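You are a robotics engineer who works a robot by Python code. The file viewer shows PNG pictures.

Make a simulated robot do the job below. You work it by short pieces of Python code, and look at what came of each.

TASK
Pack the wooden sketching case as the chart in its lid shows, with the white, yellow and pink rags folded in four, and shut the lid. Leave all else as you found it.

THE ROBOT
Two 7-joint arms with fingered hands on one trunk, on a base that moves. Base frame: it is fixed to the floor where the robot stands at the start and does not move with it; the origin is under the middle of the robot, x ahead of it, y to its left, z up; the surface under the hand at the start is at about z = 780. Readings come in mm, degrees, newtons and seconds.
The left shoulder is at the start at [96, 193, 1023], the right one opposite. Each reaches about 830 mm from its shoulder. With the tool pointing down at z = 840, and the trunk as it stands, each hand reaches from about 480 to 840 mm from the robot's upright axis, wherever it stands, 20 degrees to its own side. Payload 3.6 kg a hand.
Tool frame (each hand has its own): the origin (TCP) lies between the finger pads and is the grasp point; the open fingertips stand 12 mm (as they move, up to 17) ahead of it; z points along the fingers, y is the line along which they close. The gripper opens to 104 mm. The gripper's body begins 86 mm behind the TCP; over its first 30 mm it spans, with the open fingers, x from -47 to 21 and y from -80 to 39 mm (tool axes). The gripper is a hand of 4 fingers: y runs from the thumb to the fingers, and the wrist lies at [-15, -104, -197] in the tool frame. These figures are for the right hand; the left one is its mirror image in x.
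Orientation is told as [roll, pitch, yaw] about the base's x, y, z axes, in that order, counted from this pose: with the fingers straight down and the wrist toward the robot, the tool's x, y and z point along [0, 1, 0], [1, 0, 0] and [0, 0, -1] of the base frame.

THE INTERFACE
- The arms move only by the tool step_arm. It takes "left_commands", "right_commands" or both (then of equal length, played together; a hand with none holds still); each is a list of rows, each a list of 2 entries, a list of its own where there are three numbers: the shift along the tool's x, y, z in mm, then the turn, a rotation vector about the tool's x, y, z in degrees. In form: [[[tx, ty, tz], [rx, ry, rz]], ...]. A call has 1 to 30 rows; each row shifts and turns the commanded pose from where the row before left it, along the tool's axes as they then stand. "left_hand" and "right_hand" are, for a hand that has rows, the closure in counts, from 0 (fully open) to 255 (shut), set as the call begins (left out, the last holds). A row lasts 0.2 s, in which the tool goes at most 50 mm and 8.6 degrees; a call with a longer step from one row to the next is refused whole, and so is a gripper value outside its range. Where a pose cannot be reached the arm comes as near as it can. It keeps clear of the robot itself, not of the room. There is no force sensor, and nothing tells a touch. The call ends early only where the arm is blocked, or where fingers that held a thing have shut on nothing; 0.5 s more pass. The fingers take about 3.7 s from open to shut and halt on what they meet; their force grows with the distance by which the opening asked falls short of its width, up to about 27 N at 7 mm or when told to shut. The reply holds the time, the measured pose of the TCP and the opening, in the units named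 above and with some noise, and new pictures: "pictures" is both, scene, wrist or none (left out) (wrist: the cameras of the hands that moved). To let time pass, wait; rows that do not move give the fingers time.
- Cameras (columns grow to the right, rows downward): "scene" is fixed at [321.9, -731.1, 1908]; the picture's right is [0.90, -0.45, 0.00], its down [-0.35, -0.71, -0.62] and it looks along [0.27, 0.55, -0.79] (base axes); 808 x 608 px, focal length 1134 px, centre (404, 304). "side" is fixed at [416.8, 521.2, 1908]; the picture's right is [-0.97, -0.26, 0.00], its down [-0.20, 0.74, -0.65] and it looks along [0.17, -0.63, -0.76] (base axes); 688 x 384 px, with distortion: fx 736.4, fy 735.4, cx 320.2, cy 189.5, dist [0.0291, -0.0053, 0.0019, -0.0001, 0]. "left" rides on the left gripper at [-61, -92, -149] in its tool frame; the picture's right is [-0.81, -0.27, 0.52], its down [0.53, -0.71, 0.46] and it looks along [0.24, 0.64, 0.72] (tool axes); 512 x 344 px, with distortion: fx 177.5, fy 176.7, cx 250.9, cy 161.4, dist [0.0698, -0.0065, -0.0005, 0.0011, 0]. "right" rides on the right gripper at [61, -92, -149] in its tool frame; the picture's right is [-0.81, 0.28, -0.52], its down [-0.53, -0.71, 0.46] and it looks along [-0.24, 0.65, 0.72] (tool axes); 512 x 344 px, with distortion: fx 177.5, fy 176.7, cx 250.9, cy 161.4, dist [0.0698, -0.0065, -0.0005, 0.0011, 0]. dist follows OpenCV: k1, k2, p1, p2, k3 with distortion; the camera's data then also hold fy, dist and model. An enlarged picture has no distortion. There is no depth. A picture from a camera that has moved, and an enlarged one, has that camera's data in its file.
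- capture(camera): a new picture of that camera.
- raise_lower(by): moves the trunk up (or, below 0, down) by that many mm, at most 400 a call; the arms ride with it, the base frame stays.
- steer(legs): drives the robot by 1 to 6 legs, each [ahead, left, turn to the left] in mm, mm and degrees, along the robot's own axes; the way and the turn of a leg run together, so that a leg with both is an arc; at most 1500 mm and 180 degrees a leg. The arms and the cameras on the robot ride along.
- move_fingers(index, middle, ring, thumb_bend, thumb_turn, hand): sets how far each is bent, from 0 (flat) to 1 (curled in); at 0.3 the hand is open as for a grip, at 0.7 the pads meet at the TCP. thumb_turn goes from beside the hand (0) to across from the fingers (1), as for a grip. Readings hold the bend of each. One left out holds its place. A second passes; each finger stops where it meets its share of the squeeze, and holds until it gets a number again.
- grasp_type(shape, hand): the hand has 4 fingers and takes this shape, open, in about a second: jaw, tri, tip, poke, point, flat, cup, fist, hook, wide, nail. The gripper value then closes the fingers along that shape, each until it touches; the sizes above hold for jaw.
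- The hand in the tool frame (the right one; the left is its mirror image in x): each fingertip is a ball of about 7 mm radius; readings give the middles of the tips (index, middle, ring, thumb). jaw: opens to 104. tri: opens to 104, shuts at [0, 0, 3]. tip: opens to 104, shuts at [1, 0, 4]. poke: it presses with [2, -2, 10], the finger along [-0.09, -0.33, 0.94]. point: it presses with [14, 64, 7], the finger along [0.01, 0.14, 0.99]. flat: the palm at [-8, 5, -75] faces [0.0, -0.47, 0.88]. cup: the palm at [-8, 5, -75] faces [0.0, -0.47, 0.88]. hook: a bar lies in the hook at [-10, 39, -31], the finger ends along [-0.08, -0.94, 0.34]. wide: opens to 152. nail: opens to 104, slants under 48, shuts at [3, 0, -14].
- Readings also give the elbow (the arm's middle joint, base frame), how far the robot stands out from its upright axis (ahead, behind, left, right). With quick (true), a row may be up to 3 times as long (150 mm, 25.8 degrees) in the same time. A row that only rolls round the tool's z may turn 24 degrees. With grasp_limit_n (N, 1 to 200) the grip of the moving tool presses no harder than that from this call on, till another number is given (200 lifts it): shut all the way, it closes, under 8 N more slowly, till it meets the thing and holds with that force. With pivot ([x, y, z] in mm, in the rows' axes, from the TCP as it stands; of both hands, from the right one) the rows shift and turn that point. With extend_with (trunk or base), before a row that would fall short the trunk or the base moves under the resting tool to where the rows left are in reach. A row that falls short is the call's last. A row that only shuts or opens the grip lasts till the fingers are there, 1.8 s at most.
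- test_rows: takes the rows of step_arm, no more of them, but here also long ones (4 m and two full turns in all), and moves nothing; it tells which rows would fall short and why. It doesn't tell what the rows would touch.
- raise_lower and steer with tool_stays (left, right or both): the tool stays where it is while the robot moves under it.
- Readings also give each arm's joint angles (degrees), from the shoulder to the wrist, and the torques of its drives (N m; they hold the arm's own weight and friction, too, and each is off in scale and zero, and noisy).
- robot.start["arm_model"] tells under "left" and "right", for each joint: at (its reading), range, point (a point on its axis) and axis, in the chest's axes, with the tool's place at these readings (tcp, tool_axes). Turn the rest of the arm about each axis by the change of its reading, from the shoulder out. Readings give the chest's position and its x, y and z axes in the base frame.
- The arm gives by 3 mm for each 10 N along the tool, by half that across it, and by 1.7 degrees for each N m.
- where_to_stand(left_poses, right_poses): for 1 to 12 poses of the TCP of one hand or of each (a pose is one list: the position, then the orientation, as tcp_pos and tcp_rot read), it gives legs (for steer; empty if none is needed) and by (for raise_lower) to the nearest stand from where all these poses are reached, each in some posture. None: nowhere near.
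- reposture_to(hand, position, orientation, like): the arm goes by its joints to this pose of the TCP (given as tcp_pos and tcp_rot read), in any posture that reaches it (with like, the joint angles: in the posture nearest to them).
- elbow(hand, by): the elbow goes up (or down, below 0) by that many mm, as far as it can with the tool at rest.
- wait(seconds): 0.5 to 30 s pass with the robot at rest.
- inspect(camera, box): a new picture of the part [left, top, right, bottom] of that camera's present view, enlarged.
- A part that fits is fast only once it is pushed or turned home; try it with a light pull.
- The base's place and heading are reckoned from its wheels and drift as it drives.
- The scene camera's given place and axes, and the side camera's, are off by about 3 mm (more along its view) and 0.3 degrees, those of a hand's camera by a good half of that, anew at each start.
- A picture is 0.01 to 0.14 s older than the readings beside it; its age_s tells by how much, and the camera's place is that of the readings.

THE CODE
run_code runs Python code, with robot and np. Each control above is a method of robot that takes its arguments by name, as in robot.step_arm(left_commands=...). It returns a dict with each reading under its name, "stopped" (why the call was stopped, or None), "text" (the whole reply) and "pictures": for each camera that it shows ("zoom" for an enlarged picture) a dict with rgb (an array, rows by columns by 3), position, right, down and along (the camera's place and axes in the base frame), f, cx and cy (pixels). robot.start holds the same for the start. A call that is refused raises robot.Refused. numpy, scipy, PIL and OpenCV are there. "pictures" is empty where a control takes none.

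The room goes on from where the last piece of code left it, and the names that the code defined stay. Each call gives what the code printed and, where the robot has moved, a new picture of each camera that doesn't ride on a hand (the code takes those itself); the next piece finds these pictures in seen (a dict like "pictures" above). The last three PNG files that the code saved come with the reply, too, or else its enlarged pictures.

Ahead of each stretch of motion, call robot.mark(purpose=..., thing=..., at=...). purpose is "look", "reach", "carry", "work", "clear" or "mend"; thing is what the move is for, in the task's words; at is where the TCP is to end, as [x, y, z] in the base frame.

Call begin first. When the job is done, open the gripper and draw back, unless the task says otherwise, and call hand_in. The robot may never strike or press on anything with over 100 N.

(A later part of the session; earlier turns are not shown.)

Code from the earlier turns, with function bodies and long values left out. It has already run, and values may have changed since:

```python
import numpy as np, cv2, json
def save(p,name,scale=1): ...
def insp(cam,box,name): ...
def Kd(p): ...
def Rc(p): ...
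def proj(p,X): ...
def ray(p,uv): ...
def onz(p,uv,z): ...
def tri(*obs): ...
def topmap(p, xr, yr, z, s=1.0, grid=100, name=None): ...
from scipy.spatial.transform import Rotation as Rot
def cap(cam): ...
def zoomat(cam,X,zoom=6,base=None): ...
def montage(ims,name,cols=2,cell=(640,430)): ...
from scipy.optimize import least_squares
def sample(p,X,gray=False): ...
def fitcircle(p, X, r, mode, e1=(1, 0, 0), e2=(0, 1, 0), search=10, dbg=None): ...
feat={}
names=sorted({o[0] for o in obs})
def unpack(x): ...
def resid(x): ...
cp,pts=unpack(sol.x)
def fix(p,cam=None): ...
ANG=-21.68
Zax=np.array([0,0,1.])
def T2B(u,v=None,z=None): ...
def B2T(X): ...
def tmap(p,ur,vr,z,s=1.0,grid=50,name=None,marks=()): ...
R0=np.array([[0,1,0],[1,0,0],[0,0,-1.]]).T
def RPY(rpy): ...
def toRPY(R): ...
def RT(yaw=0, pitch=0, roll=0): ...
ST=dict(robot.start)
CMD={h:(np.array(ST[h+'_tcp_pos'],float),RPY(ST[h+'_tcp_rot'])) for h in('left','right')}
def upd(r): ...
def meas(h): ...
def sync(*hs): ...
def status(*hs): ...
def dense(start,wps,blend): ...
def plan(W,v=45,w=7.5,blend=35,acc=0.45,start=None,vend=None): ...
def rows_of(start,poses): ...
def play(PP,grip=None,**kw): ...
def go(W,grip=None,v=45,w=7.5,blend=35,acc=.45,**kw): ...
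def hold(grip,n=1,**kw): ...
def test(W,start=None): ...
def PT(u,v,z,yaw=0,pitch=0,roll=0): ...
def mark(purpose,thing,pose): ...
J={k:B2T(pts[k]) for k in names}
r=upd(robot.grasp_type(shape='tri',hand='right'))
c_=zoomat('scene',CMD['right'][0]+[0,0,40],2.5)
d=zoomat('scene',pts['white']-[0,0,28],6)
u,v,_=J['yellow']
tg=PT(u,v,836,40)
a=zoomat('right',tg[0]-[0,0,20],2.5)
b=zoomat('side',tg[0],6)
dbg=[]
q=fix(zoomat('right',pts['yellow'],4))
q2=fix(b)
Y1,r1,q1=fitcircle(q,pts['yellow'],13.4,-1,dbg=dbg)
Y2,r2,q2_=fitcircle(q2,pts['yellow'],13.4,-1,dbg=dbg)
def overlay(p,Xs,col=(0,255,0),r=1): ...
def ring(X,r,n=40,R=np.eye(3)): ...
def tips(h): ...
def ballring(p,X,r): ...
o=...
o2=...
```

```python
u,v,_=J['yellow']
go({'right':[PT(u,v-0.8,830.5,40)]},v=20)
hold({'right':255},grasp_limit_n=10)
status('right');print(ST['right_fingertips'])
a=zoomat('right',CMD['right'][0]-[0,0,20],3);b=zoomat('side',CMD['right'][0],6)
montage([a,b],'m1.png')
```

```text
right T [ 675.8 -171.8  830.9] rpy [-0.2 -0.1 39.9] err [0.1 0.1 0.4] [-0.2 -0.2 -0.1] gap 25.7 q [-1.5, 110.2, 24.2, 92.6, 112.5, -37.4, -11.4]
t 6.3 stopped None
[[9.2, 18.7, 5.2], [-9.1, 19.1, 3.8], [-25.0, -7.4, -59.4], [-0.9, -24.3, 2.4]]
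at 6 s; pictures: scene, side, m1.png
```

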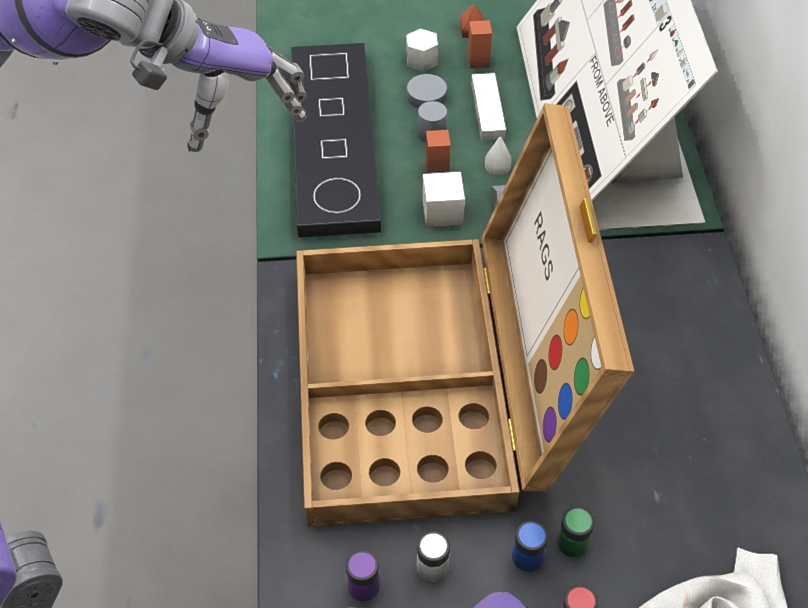

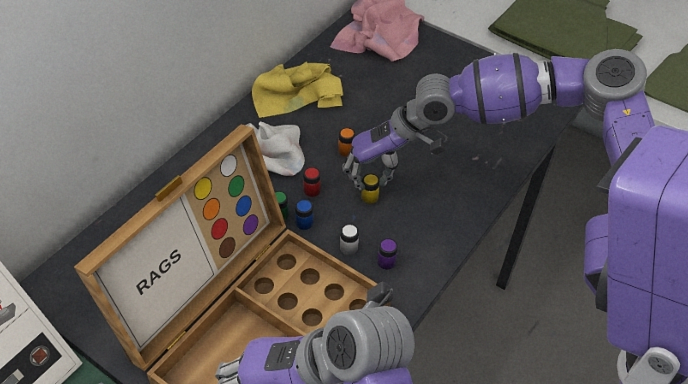

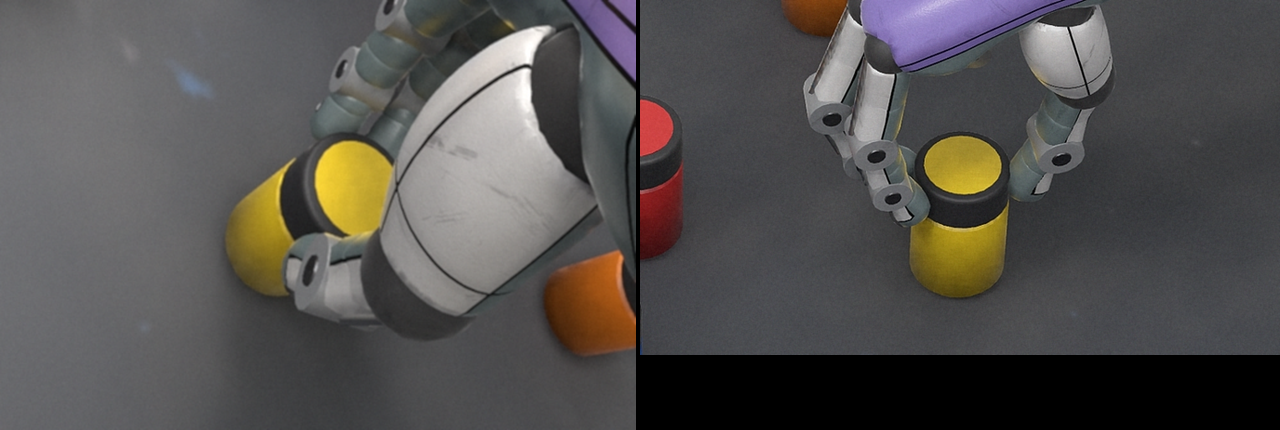

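```python
JM=dict(r=17.0,H=55.0,rc=2.0,hc=15.0,rd=13.4)
def jar_edges(p,top,ax,M=None):
    M=M or JM
    ax=ax/np.linalg.norm(ax);d=top-ax*40-p['position'];d/=np.linalg.norm(d)
    a=-(d-ax*(d@ax));a/=np.linalg.norm(a);b=np.cross(ax,a)   # a: toward camera
    X=[];N=[];K=[]
    for ph in np.linspace(0,2*np.pi,36,endpoint=False):
        e=a*np.cos(ph)+b*np.sin(ph);X.append(top+e*M['rd']);N.append(np.cross(ax,e));K.append(0)
    w=p['position']-top;D=np.linalg.norm(w-ax*(w@ax));p0=np.arccos(min(.99,M['r']/D))
    for s in(1,-1):
        e=a*np.cos(p0)+s*b*np.sin(p0)
        for h in np.linspace(19,M['H']-5,14): X.append(top-ax*h+e*M['r']);N.append(ax);K.append(1)
    for ph in np.linspace(-p0*.95,p0*.95,28):
        e=a*np.cos(ph)+b*np.sin(ph);c=top-ax*(M['H']-M['rc'])+e*(M['r']-M['rc']);dd=c-p['position']
        al=np.arctan2(-(e@dd),-(ax@dd));X.append(c+M['rc']*(e*np.cos(al)-ax*np.sin(al)));N.append(np.cross(ax,e));K.append(2)
    for ph in np.linspace(-p0*.85,p0*.85,16):
        e=a*np.cos(ph)+b*np.sin(ph);X.append(top-ax*M['hc']+e*M['r']);N.append(np.cross(ax,e));K.append(3)
    X=np.array(X);uv=proj(p,X);t=proj(p,X+.2*np.array(N))-uv;t/=np.linalg.norm(t,axis=1)[:,None]
    return uv,np.stack([-t[:,1],t[:,0]],1),np.array(K),p['f']/np.linalg.norm(X-p['position'],axis=1)/max(.5,(d@Rc(p)[2]))
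def edge_find(p,uv,n,ppm,rng):
    im=p.get('_lab')
    if im is None:
        im=cv2.GaussianBlur(cv2.cvtColor(np.asarray(p['rgb']).astype(np.float32)/255,cv2.COLOR_RGB2LAB),(0,0),1.2);p['_lab']=im
    s=np.linspace(-rng,rng,61);t=np.stack([n[:,1],-n[:,0]],1);pr=0
    for k in(-2,0,2):
        q=(uv[:,None,:]+n[:,None,:]*(s[None,:]*ppm[:,None])[...,None]+k*t[:,None,:]).astype(np.float32)
        pr=pr+cv2.remap(im,q[...,0],q[...,1],cv2.INTER_LINEAR,borderMode=cv2.BORDER_REPLICATE)/3
    g=np.linalg.norm(np.gradient(pr,axis=1),axis=2)/(s[1]-s[0])/ppm[:,None]
    k=(g*np.exp(-.5*(s/rng)**2)).argmax(1);gm=g[np.arange(len(k)),k]
    return uv+n*(s[k]*ppm)[:,None],(gm>0.9)&(k>0)&(k<60)
def fitjar(ps,top,tilt=(0,0),free=(),rngs=(3,2,1,.6),shift=False,prior_z=1.0):
    x=np.r_[top,tilt,[JM[k] for k in free],np.zeros(2*(len(ps)-1) if shift else 0)];x0=x.copy();nf=len(free)
    def un(x):
        M=dict(JM);M.update({k:x[5+i] for i,k in enumerate(free)});return x[:3],np.array([x[3],x[4],1.]),M
    def sh(x,i): return x[5+nf+2*(i-1):7+nf+2*(i-1)] if(shift and i>0) else np.zeros(2)
    for rng in rngs:
        E=[]
        for i,p in enumerate(ps):
            uv,n,K,ppm=jar_edges(p,*un(x));e,ok=edge_find(p,uv+sh(x,i)*ppm[:,None],n,ppm,rng);E.append((e,ok))
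        def f(x):
            r=[]
            for i,(p,(e,ok)) in enumerate(zip(ps,E)):
                uv,n,K,ppm=jar_edges(p,*un(x));r.append((((uv+sh(x,i)*ppm[:,None]-e)*n).sum(1)/ppm)[ok])
            return np.concatenate(r+[[(x[2]-x0[2])*.1/prior_z],x[5+nf:]*.02])
        s=least_squares(f,x,loss='cauchy',f_scale=rng*.15,x_scale='jac');x=s.x
    ims=[];inl=[]
    for i,(p,(e,ok)) in enumerate(zip(ps,E)):
        uv,n,K,ppm=jar_edges(p,*un(x));uv=uv+sh(x,i)*ppm[:,None];good=ok&(np.abs(((uv-e)*n).sum(1)/ppm)<.25)
        im=np.ascontiguousarray(np.asarray(p['rgb']).astype(np.uint8)).copy()
        for a,g in zip(uv,good): cv2.circle(im,(int(round(a[0])),int(round(a[1]))),1,(0,255,0) if g else (255,0,255),-1)
        ims.append(im);inl.append([int(good[K==k].sum()) for k in range(4)])
    top,ax,M=un(x);return dict(top=top,ax=ax/np.linalg.norm(ax),M=M,ims=ims,inl=inl,x=x)
ps=[fix(zoomat(c,pts['white']-[0,0,25],6)) for c in('scene','side')]+[fix(zoomat('right',pts['white']-[0,0,25],4))]
F=fitjar(ps[:2],pts['white'],free=('r','H','rc','hc'));print(F['top'],F['ax'],F['M'],F['inl'])
im1=F['ims']
ps=[fix(zoomat(c,pts['purple']-[0,0,25],6)) for c in('scene','side')]
F=fitjar(ps,pts['purple'],free=('r','H','rc','hc'));print(F['top'],F['ax'],F['M'],F['inl'])
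im1+=F['ims']
ps=[fix(zoomat('right',pts['yellow']-[0,0,25],4)),fix(zoomat('side',pts['yellow']-[0,0,25],6))]
F=fitjar(ps,pts['yellow']+[0,-1,-1],free=('r','H','rc','hc'),shift=True);print(F['top'],F['ax'],F['M'],F['inl'],F['x'][-2:])
montage(im1+F['ims'],'m1.png',cols=2)
```

```text
code16:19: RuntimeWarning: invalid value encountered in divide
  X=np.array(X);uv=proj(p,X);t=proj(p,X+.2*np.array(N))-uv;t/=np.linalg.norm(t,axis=1)[:,None]
[ 575.85200254 -277.74873863  835.94769888] [-7.23586101e-05  4.09185741e-05  9.99999997e-01] {'r': np.float64(16.911872224481737), 'H': np.float64(51.96508620589517), 'rc': np.float64(0.00938140789482091), 'hc': np.float64(14.089277294299368), 'rd': 13.4} [[36, 23, 21, 16], [36, 26, 27, 16]]
[ 501.22188734 -264.22836061  835.90561717] [-3.56109242e-04  3.74957980e-04  9.99999866e-01] {'r': np.float64(16.920562629032755), 'H': np.float64(54.216293430190916), 'rc': np.float64(2.689137491619772), 'hc': np.float64(14.062577058293426), 'rd': 13.4} [[36, 26, 28, 16], [36, 26, 28, 16]]
[ 565.21129923 -409.10871033  836.07955727] [0.01162035 0.00658007 0.99991083] {'r': np.float64(16.946101994827295), 'H': np.float64(53.06067146059596), 'rc': np.float64(1.1526934885016344), 'hc': np.float64(13.910229083533004), 'rd': 13.4} [[29, 17, 28, 9], [36, 26, 28, 14]] [-0.20309487  0.38308593]
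at 6 s; pictures: m1.png
```

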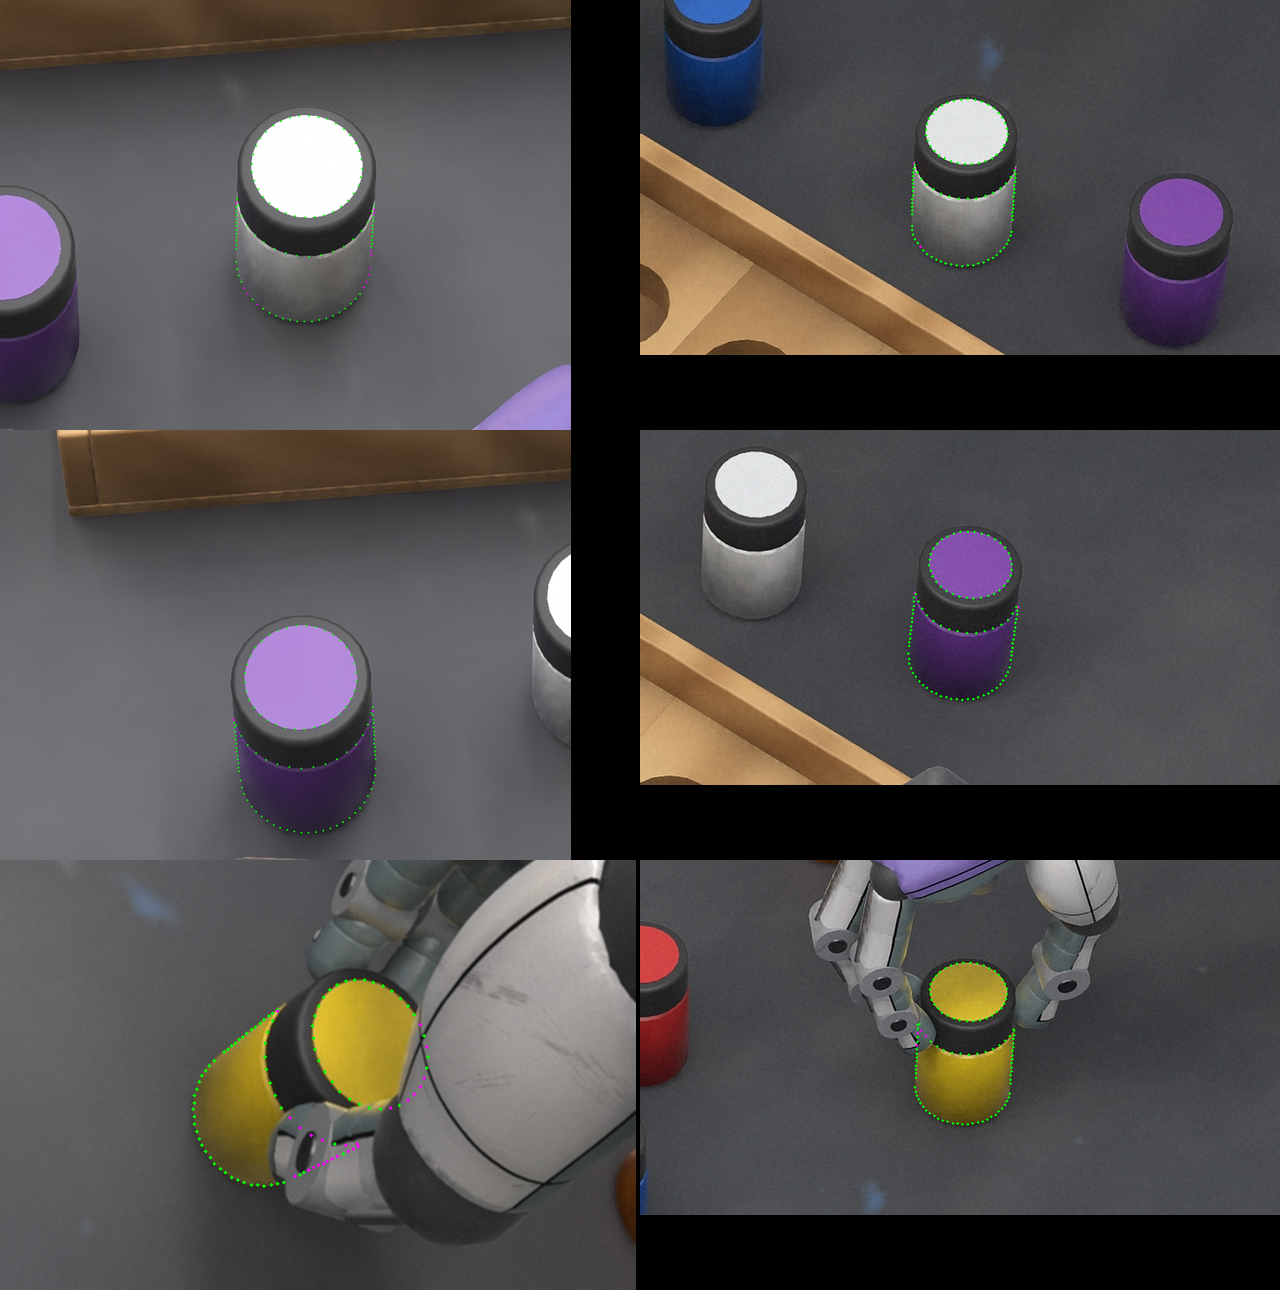

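```python
JM.update(r=16.92,H=54.2,rc=2.7,hc=14.05)
def inhand(h,top,ax):
    p,R=meas(h);return R.T@(top-p),R.T@ax
IH=inhand('right',F['top'],F['ax']);print(IH)
def over(hole,zb,R,IH):
    # TCP pose that puts the jar's bottom centre at height zb over the hole
    b=R@(IH[0]-IH[1]*JM['H']);return (np.r_[pts[hole][:2],zb]-b,R)
tg=over('L4',811,RT(40),IH)
mark('carry','yellow paint jar',over('L4',787,RT(40),IH))
t=B2T(tg[0])
go({'right':[PT(675.7,-171.8,905,40),PT(678,85,905,40),PT(t[0],t[1],895,40),tg]},v=[35,45,35,20],blend=[30,30,20,0])
status('right')
def lookjar(IH,cams=('side','scene','right'),h='right'):
    p,R=meas(h);top=p+R@IH[0];ax=R@IH[1]
    return [fix(zoomat(c,top-ax*35,6 if c!=h else 3.5)) for c in cams],top,ax
ps,top,ax=lookjar(IH)
montage(ps,'m1.png')
```

```text
(array([-0.05851902,  0.74449974, -5.17809304]), array([-8.68831963e-04,  1.48393415e-02, -9.99889513e-01]))
right T [700.6 125.6 860. ] rpy [-0.2  0.  39.9] err [-0.6  0.4 -0. ] [-0.2 -0.1 -0.1] gap 23.8 q [-35.9, 146.3, 66.7, 76.4, 90.7, -46.8, 27.7]
t 9.4 stopped None
at 9 s; pictures: scene, side, m1.png
```

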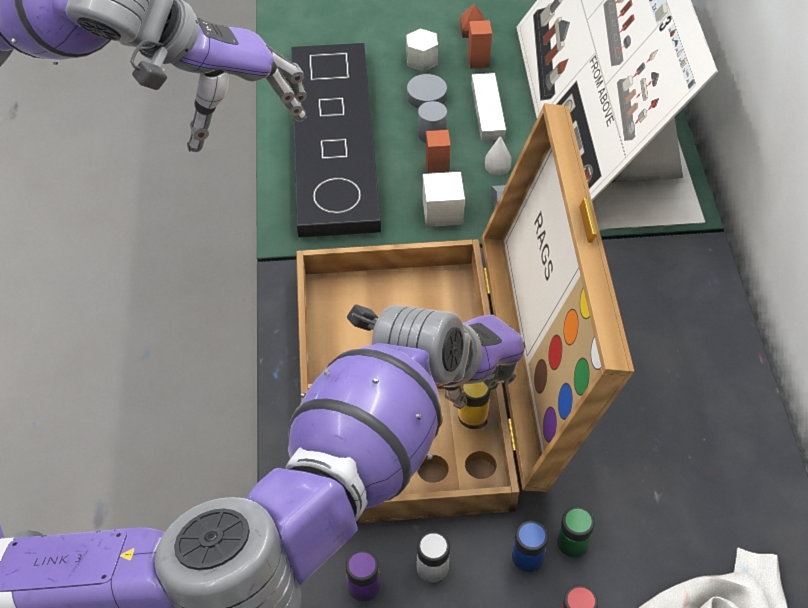

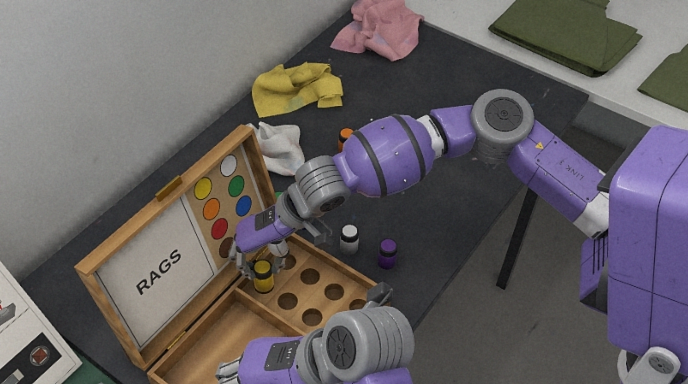

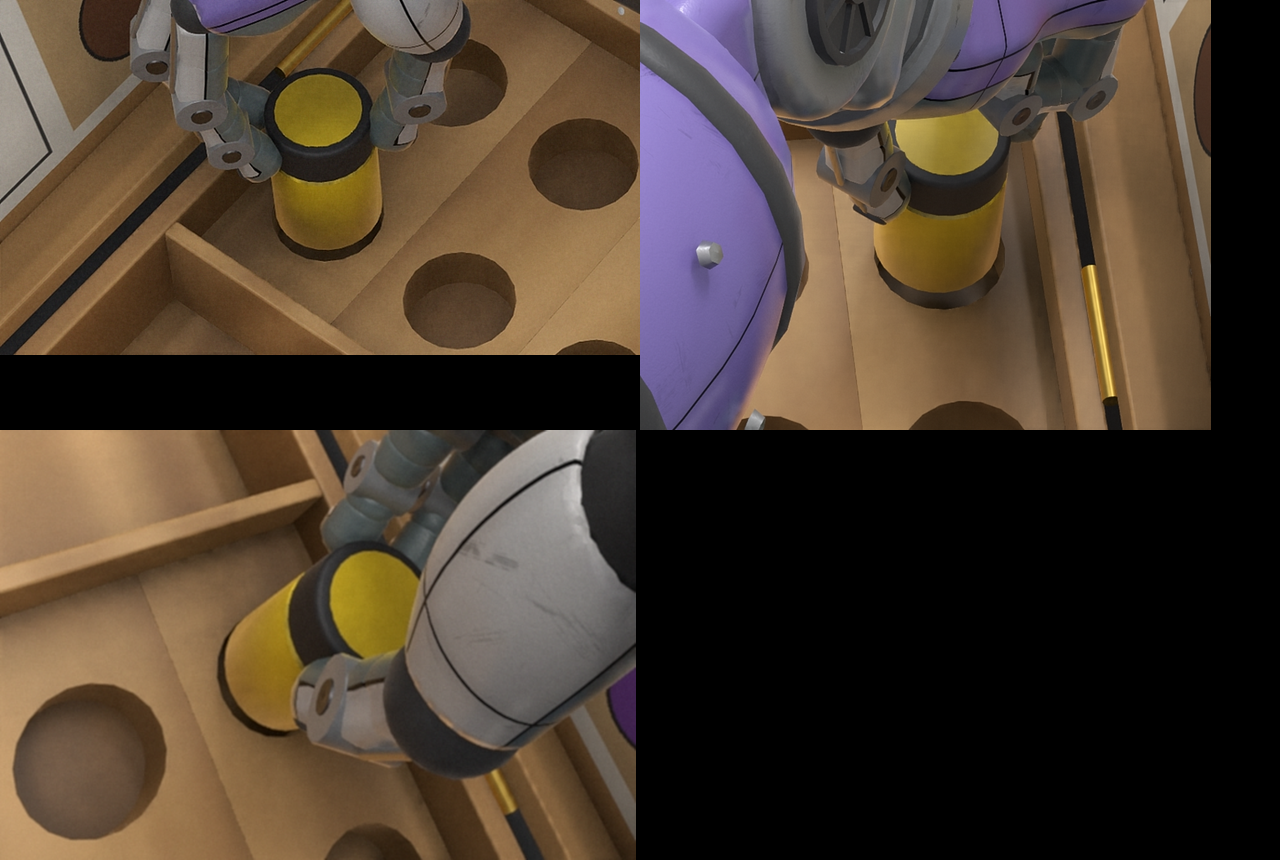

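```python
import warnings;warnings.filterwarnings('ignore')
def report(F,hole):
    b=F['top']-F['ax']*JM['H'];print('bottom-hole',(B2T(b)-J[hole]).round(2),'top-hole',(B2T(F['top'])-J[hole]).round(2),'tilt',np.degrees(B2T(F['ax'])[:2]).round(1),F['inl']);return b
F=fitjar(ps[:2],top,ax[:2]/ax[2]);report(F,'L4');im=F['ims']
F3=fitjar(ps,top,ax[:2]/ax[2],shift=True);report(F3,'L4');print(F3['x'][5:])
montage(im+F3['ims'][2:],'m1.png')
print(inhand('right',F['top'],F['ax']),ST['right_fingertips'])
```

```text
bottom-hole [-1.14  0.37  4.78] top-hole [-0.71  0.29 58.98] tilt [ 0.4 -0.1] [[36, 21, 28, 16], [22, 16, 28, 13]]
bottom-hole [-1.29  0.57  5.27] top-hole [-0.91  0.55 59.47] tilt [ 0.4 -0. ] [[36, 21, 28, 16], [23, 16, 28, 13], [29, 17, 27, 8]]
[0.14781711 0.49847218 0.67265623 0.15382653]
(array([-0.02805183, -0.18053878, -4.83042728]), array([-0.00956689,  0.00510491, -0.99994121])) [[9.0, 16.8, 4.2], [-9.1, 19.1, 3.8], [-24.7, -4.6, -66.1], [-0.6, -23.3, 2.7]]
at 9 s; pictures: m1.png
```

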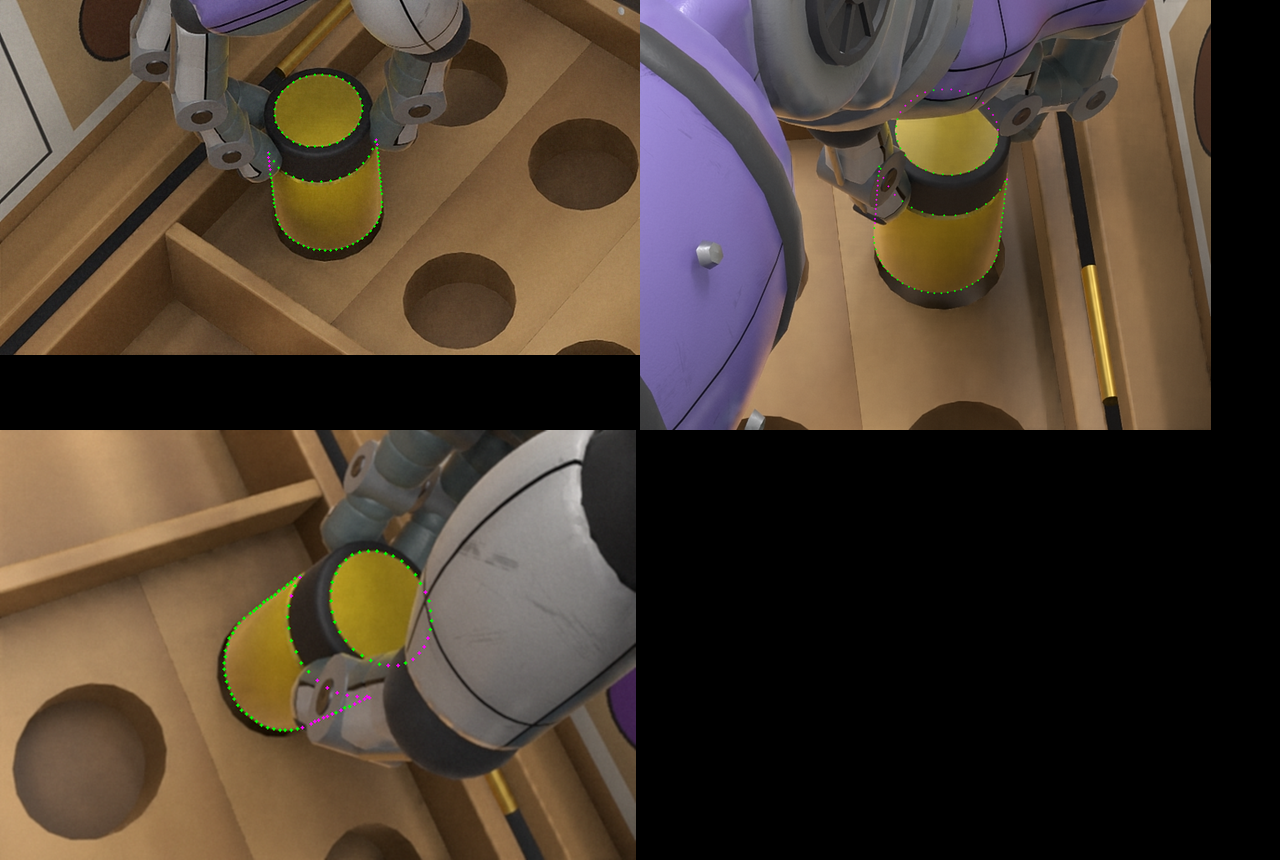

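```python
q=fix(zoomat('side',pts['L2'],6))
for z in (786,788,790):
    Y,rr,ql=fitcircle(q,np.r_[pts['L2'][:2],z],17.5,-1,search=3);print(z,(B2T(Y)-J['L2']).round(2),round(rr,2),ql)
o=overlay(q,np.concatenate([ring(np.r_[pts['L2'][:2],788],17.5),ring(pts['L2'],17.5)]))
def insert(F,hole,zf=788.0,h='right'):
    b=F['top']-F['ax']*JM['H'];mid=b*.75+F['top']*.25
    d=np.r_[(pts[hole]-mid)[:2],0];p,R=CMD[h];dz=b[2]-zf
    go({h:[(p+d-[0,0,1.5],R),(p+d-[0,0,dz],R)]},v=[3,8],blend=.7,acc=.8)
insert(F,'L4');status('right')
IH=inhand('right',F['top'],F['ax'])
ps,top,ax=lookjar((IH[0],IH[1]),('side','scene'))
top=np.r_[pts['L4'][:2],788+54.2]
F2=fitjar(ps,top);report(F2,'L4')
montage([o]+F2['ims'],'m1.png')
```

```text
786 [  1.16  -1.42 -19.84] 17.0 0.4888888888888889
788 [ -0.03  -0.02 -17.84] 17.58 0.4444444444444444
790 [ -0.58   0.73 -15.84] 17.34 0.43333333333333335
right T [702.1 125.3 837.1] rpy [-0.2  0.  39.9] err [-0.1  0.5 -0.3] [-0.2 -0.1 -0.1] gap 24.6 q [-37.9, 146.5, 65.5, 76.2, 89.2, -44.2, 28.7]
t 10.7 stopped None
bottom-hole [  0.57   0.29 -17.67] top-hole [ 0.73 -0.35 36.53] tilt [ 0.2 -0.7] [[36, 17, 0, 14], [22, 14, 0, 13]]
at 11 s; pictures: scene, side, m1.png
```

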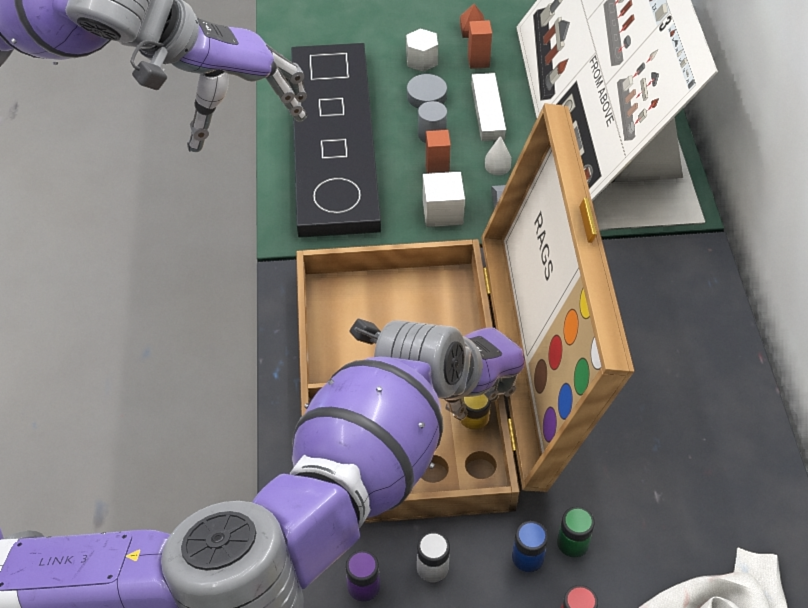

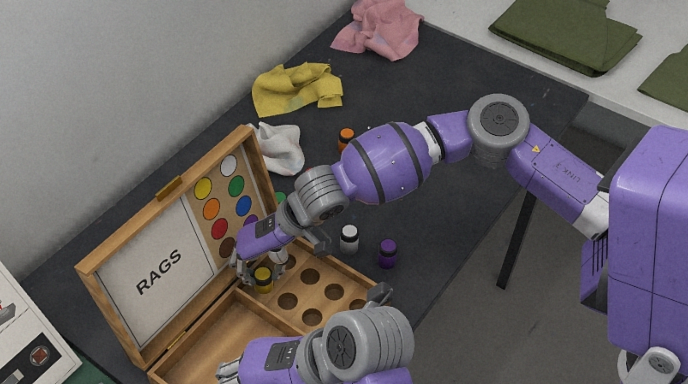

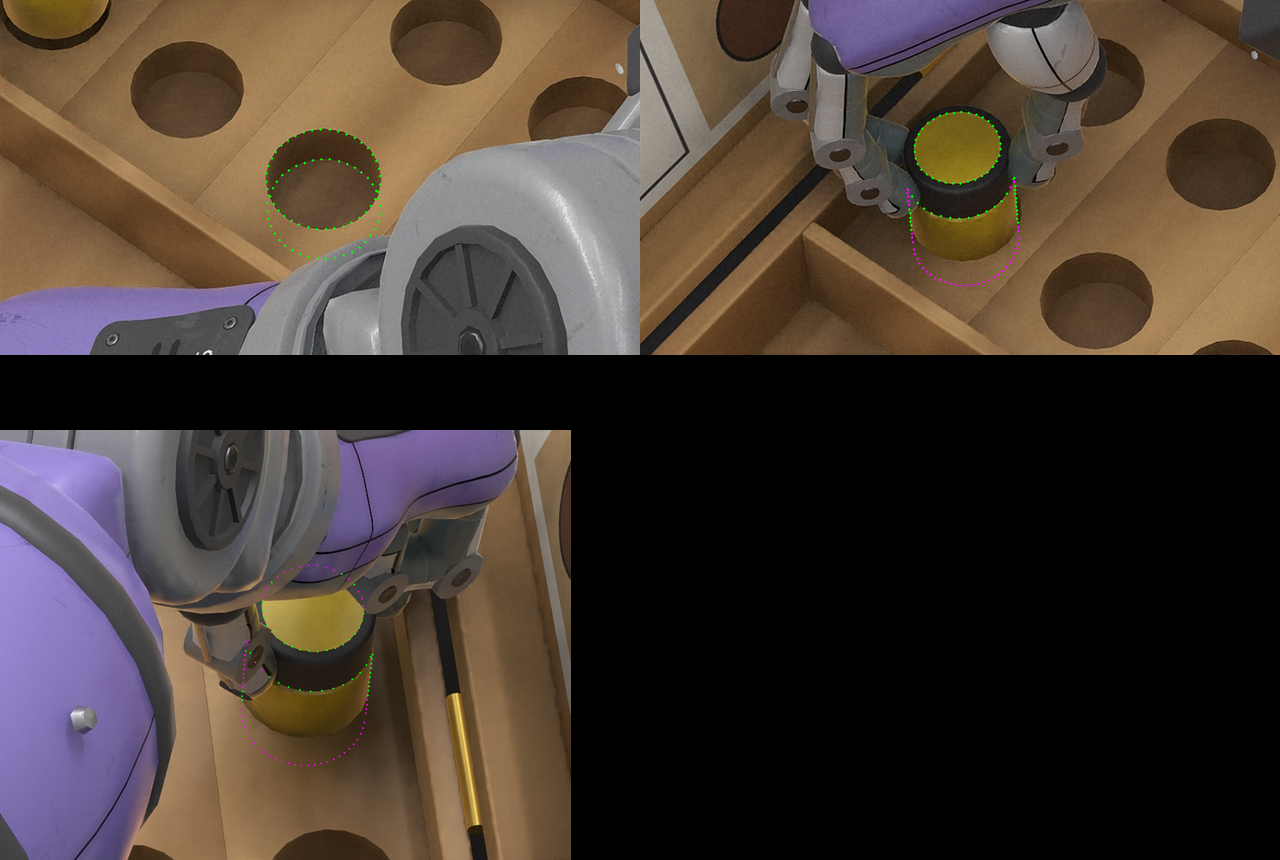

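```python
def release(thing,cnt=150,h='right'):
    mark('clear',thing,CMD[h][0]+[0,0,40]);hold({h:cnt})
def fetch(name,yaw,via=(),zg=832,cnt=128,h='right'):
    u,v,_=J[name];c=B2T(CMD[h][0]);R=CMD[h][1]
    tg=PT(u,v,zg,yaw);mark('reach',name+' paint jar',tg)
    wp=[(CMD[h][0]*[1,1,0]+[0,0,880],R)]+list(via)+[PT(u,v,880,yaw),tg]
    go({h:wp},{h:cnt},v=[30]+[45]*(len(wp)-2)+[22],blend=22)
    hold({h:255},grasp_limit_n=10)
    print('gap',ST[h+'_finger_gap'],ST[h+'_fingertips'])
def carry(name,hole,yaw,via=(),h='right',IH=None):
    if IH is None: IH=(np.array([0,-.1,-(836-CMD[h][0][2])+.5]),np.array([-.005,.005,-1]))
    tg=over(hole,811,RT(yaw),IH);t=B2T(tg[0]);mark('carry',name+' paint jar',over(hole,788,RT(yaw),IH))
    wp=[(CMD[h][0]*[1,1,0]+[0,0,918],CMD[h][1])]+list(via)+[PT(t[0],t[1],915,yaw),tg]
    go({h:wp},v=[35]+[45]*(len(wp)-2)+[20],blend=[22]*(len(wp)-2)+[16,0])
    status(h)
    ps,top,ax=lookjar(IH)
    F=fitjar(ps,top,ax[:2]/ax[2],shift=True);report(F,hole);print(F['x'][5:])
    montage(F['ims'],'m1.png');return F
release('yellow paint jar');print(ST['right_finger_gap'])
fetch('white',40,via=[PT(680,85,885,40)])
F=carry('white','R4',40,via=[PT(665,30,918,40)])
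```

```text
41.0
gap 23.0 [[9.2, 17.7, 5.7], [-8.7, 19.4, 4.4], [-24.9, -7.1, -60.1], [-1.3, -21.7, 3.5]]
right T [701.4  61.5 861. ] rpy [-0.2  0.  39.9] err [-0.1  0.1 -0.7] [-0.2 -0.1 -0.1] gap 22.2 q [-32.7, 136.5, 64.0, 83.0, 92.2, -45.8, 23.2]
t 18.6 stopped None
bottom-hole [1.02 0.39 6.62] top-hole [ 1.46  0.41 60.82] tilt [0.5 0. ] [[36, 21, 28, 13], [17, 15, 28, 11], [25, 17, 28, 7]]
[ 0.08838873  0.36975073 -0.21531446  0.51438803]
at 19 s; pictures: scene, side, m1.png
```

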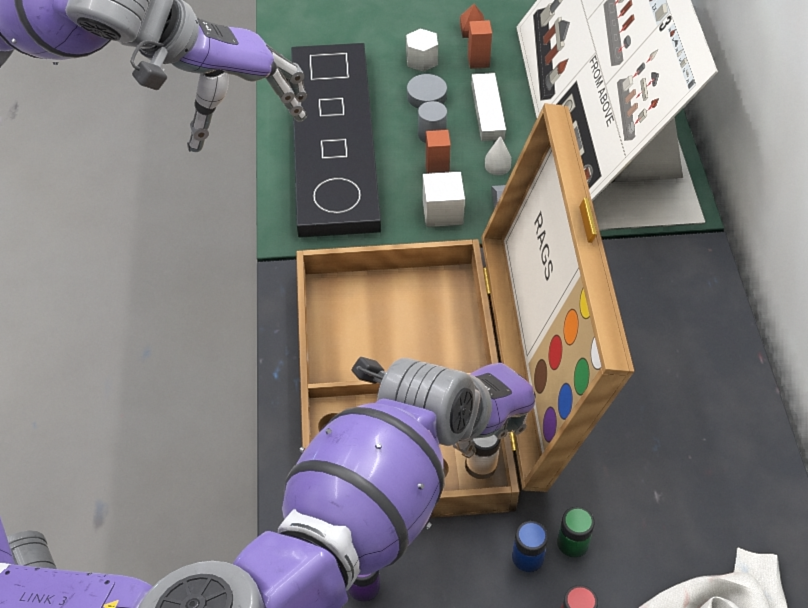

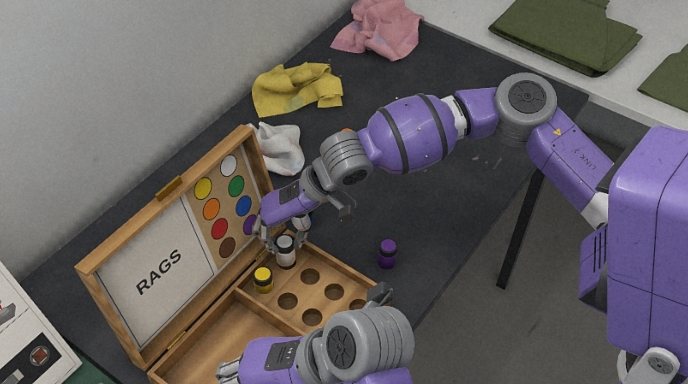

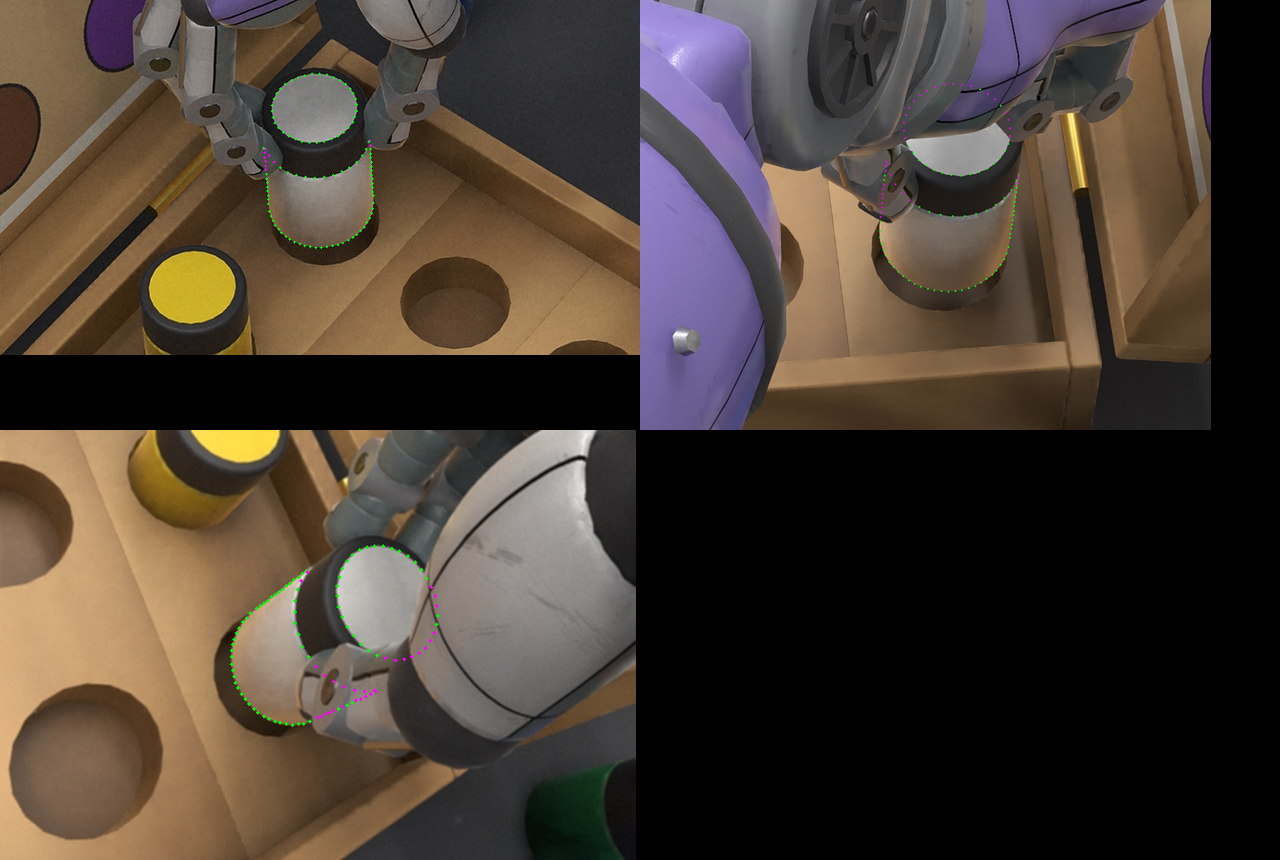

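```python
def refit(F,hole):
    top,ax=F['top'],F['ax']
    ps=[fix(zoomat(c,top-ax*35,6)) for c in('side','scene')]
    G=fitjar(ps,top,ax[:2]/ax[2],rngs=(1.5,1,.6))
    if sum(G['inl'][1])>35 and sum(G['inl'][0])>35: report(G,hole);return G
    print('one fixed camera is hidden',G['inl']);return F
def seated(hole):
    top=np.r_[pts[hole][:2],842.2];ps=[fix(zoomat(c,top,6)) for c in('side','scene')]
    Y=[fitcircle(p,top,13.4,-1,search=5) for p in ps];print('seat',[((B2T(y[0])-J[hole])[:2].round(1),round(y[2],2)) for y in Y])
    return any(y[2]>.6 and np.linalg.norm(y[0][:2]-top[:2])<1.8 for y in Y)
F=refit(F,'R4');insert(F,'R4');status('right')
assert seated('R4')
release('white paint jar')
fetch('orange',20,via=[PT(680,20,885,40),PT(690,-90,890,30)])
F=carry('orange','L3',40,via=[PT(680,-60,918,35)])
```

```text
bottom-hole [1.15 0.25 6.25] top-hole [ 1.61  0.18 60.45] tilt [ 0.5 -0.1] [[36, 20, 28, 13], [19, 15, 28, 12]]
right T [700.1  61.8 837.6] rpy [-0.2  0.  39.9] err [-0.2  0.7 -0. ] [-0.2 -0.1 -0.1] gap 22.2 q [-34.5, 136.5, 62.6, 83.8, 90.0, -43.0, 25.1]
t 19.9 stopped None
seat [(array([0.3, 0.4]), np.float64(1.0)), (array([0.2, 0.4]), np.float64(0.46))]
gap 25.4 [[8.4, 15.7, 4.0], [-9.2, 20.2, 4.4], [-24.5, -6.4, -61.3], [-0.3, -21.9, 3.5]]
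right T [647.7 125.6 861.6] rpy [ 0.   0.1 39.9] err [-0.5  0.4 -0.1] [-0.   0.1 -0.1] gap 25.0 q [-30.7, 142.5, 63.4, 91.7, 83.6, -47.2, 41.6]
t 30.2 stopped None
bottom-hole [-0.23 -0.06  6.57] top-hole [ 2.16 -1.46 60.7 ] tilt [ 2.5 -1.5] [[36, 19, 28, 13], [27, 18, 28, 13], [23, 16, 28, 10]]
[0.23258369 0.58326831 0.29195659 0.0515238 ]
at 30 s; pictures: scene, side, m1.png
```

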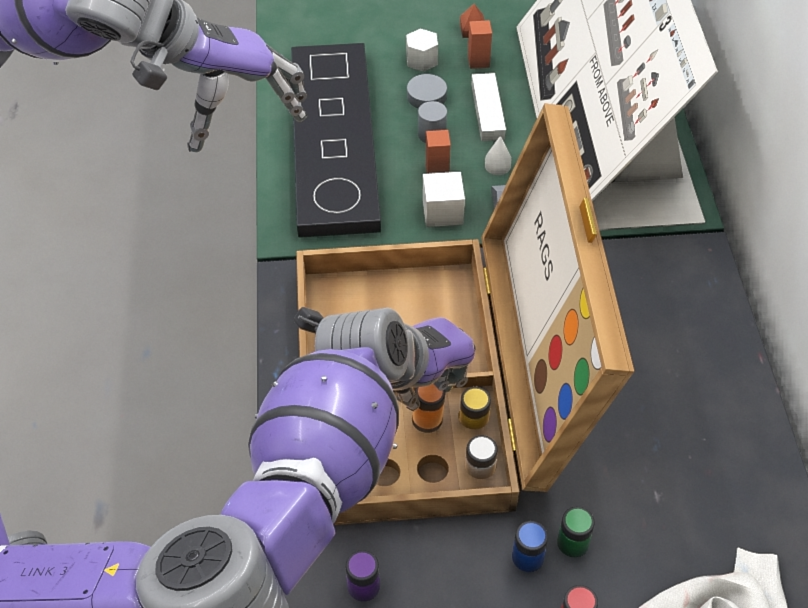

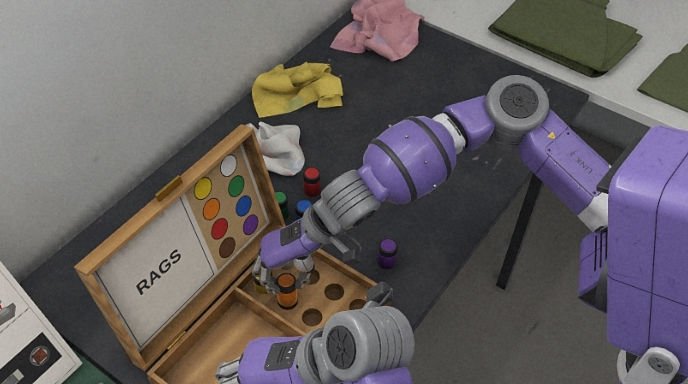

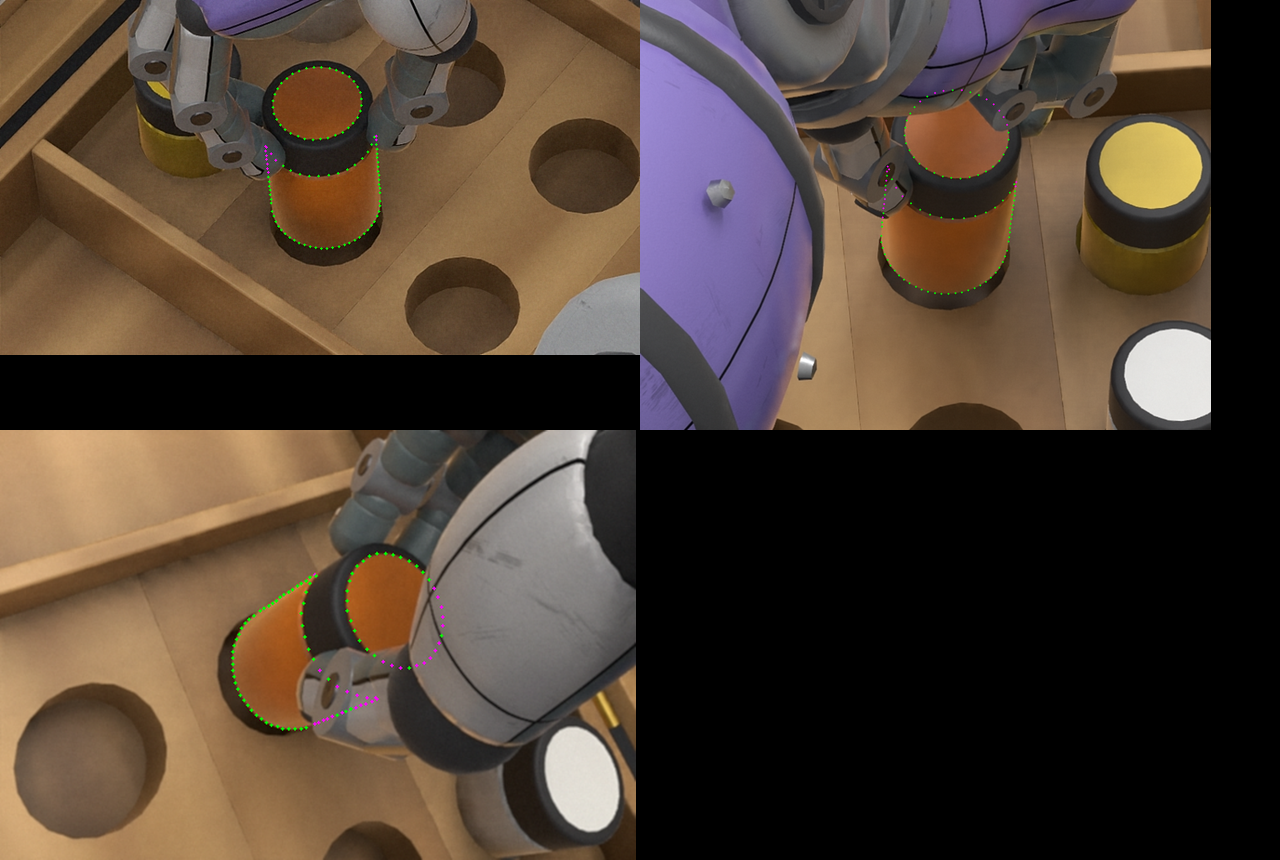

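```python
def insert(F,hole,zf=788.0,h='right'):
    b=F['top']-F['ax']*JM['H'];p,R=CMD[h]
    rv=np.cross(F['ax'],Zax);Q=Rot.from_rotvec(rv if np.linalg.norm(rv)>.012 else rv*0).as_matrix()
    ax2=Q@F['ax'];b2=np.r_[pts[hole][:2]-ax2[:2]*10,b[2]]
    p2=b2+Q@(p-b);R2=Q@R;dz=b[2]-zf
    go({h:[(p2-[0,0,2],R2),(p2-[0,0,dz],R2)]},v=[3,8],w=2.5,blend=.7,acc=.8)
F=refit(F,'L3');insert(F,'L3');status('right')
assert seated('L3')
release('orange paint jar')
fetch('red',20,via=[PT(675,-10,890,35)])
F=carry('red','L2',40,via=[PT(690,-50,918,30)])
```

```text
bottom-hole [ 0.   -0.38  5.99] top-hole [ 2.42 -1.81 60.12] tilt [ 2.5 -1.5] [[36, 19, 28, 12], [27, 18, 28, 13]]
right T [645.5 127.1 837.9] rpy [-2.5 -1.  40. ] err [-0.5  0.2  0.1] [ 0.3  0.1 -0. ] gap 24.2 q [-31.8, 143.4, 60.9, 94.1, 76.3, -45.4, 47.8]
t 31.9 stopped None
seat [(array([ 0.7, -0.7]), np.float64(1.0)), (array([ 0.4, -0.3]), np.float64(0.67))]
gap 24.2 [[9.0, 15.8, 4.3], [-9.6, 19.3, 4.2], [-24.7, -7.1, -61.2], [0.0, -23.6, 2.5]]
right T [594.4 124.9 861.3] rpy [ 0.  -0.1 40.2] err [-0.5 -0.3 -0.4] [ 0.  -0.1  0.2] gap 24.2 q [-26.5, 140.1, 61.2, 105.0, 76.9, -48.8, 54.2]
t 41.5 stopped None
bottom-hole [ 0.35 -1.54  6.04] top-hole [ 0.66 -1.51 60.24] tilt [0.3 0. ] [[36, 18, 28, 12], [28, 21, 28, 14], [24, 18, 27, 9]]
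[ 0.03075593  0.31938867 -0.03142577  0.35955621]
at 42 s; pictures: scene, side, m1.png
```

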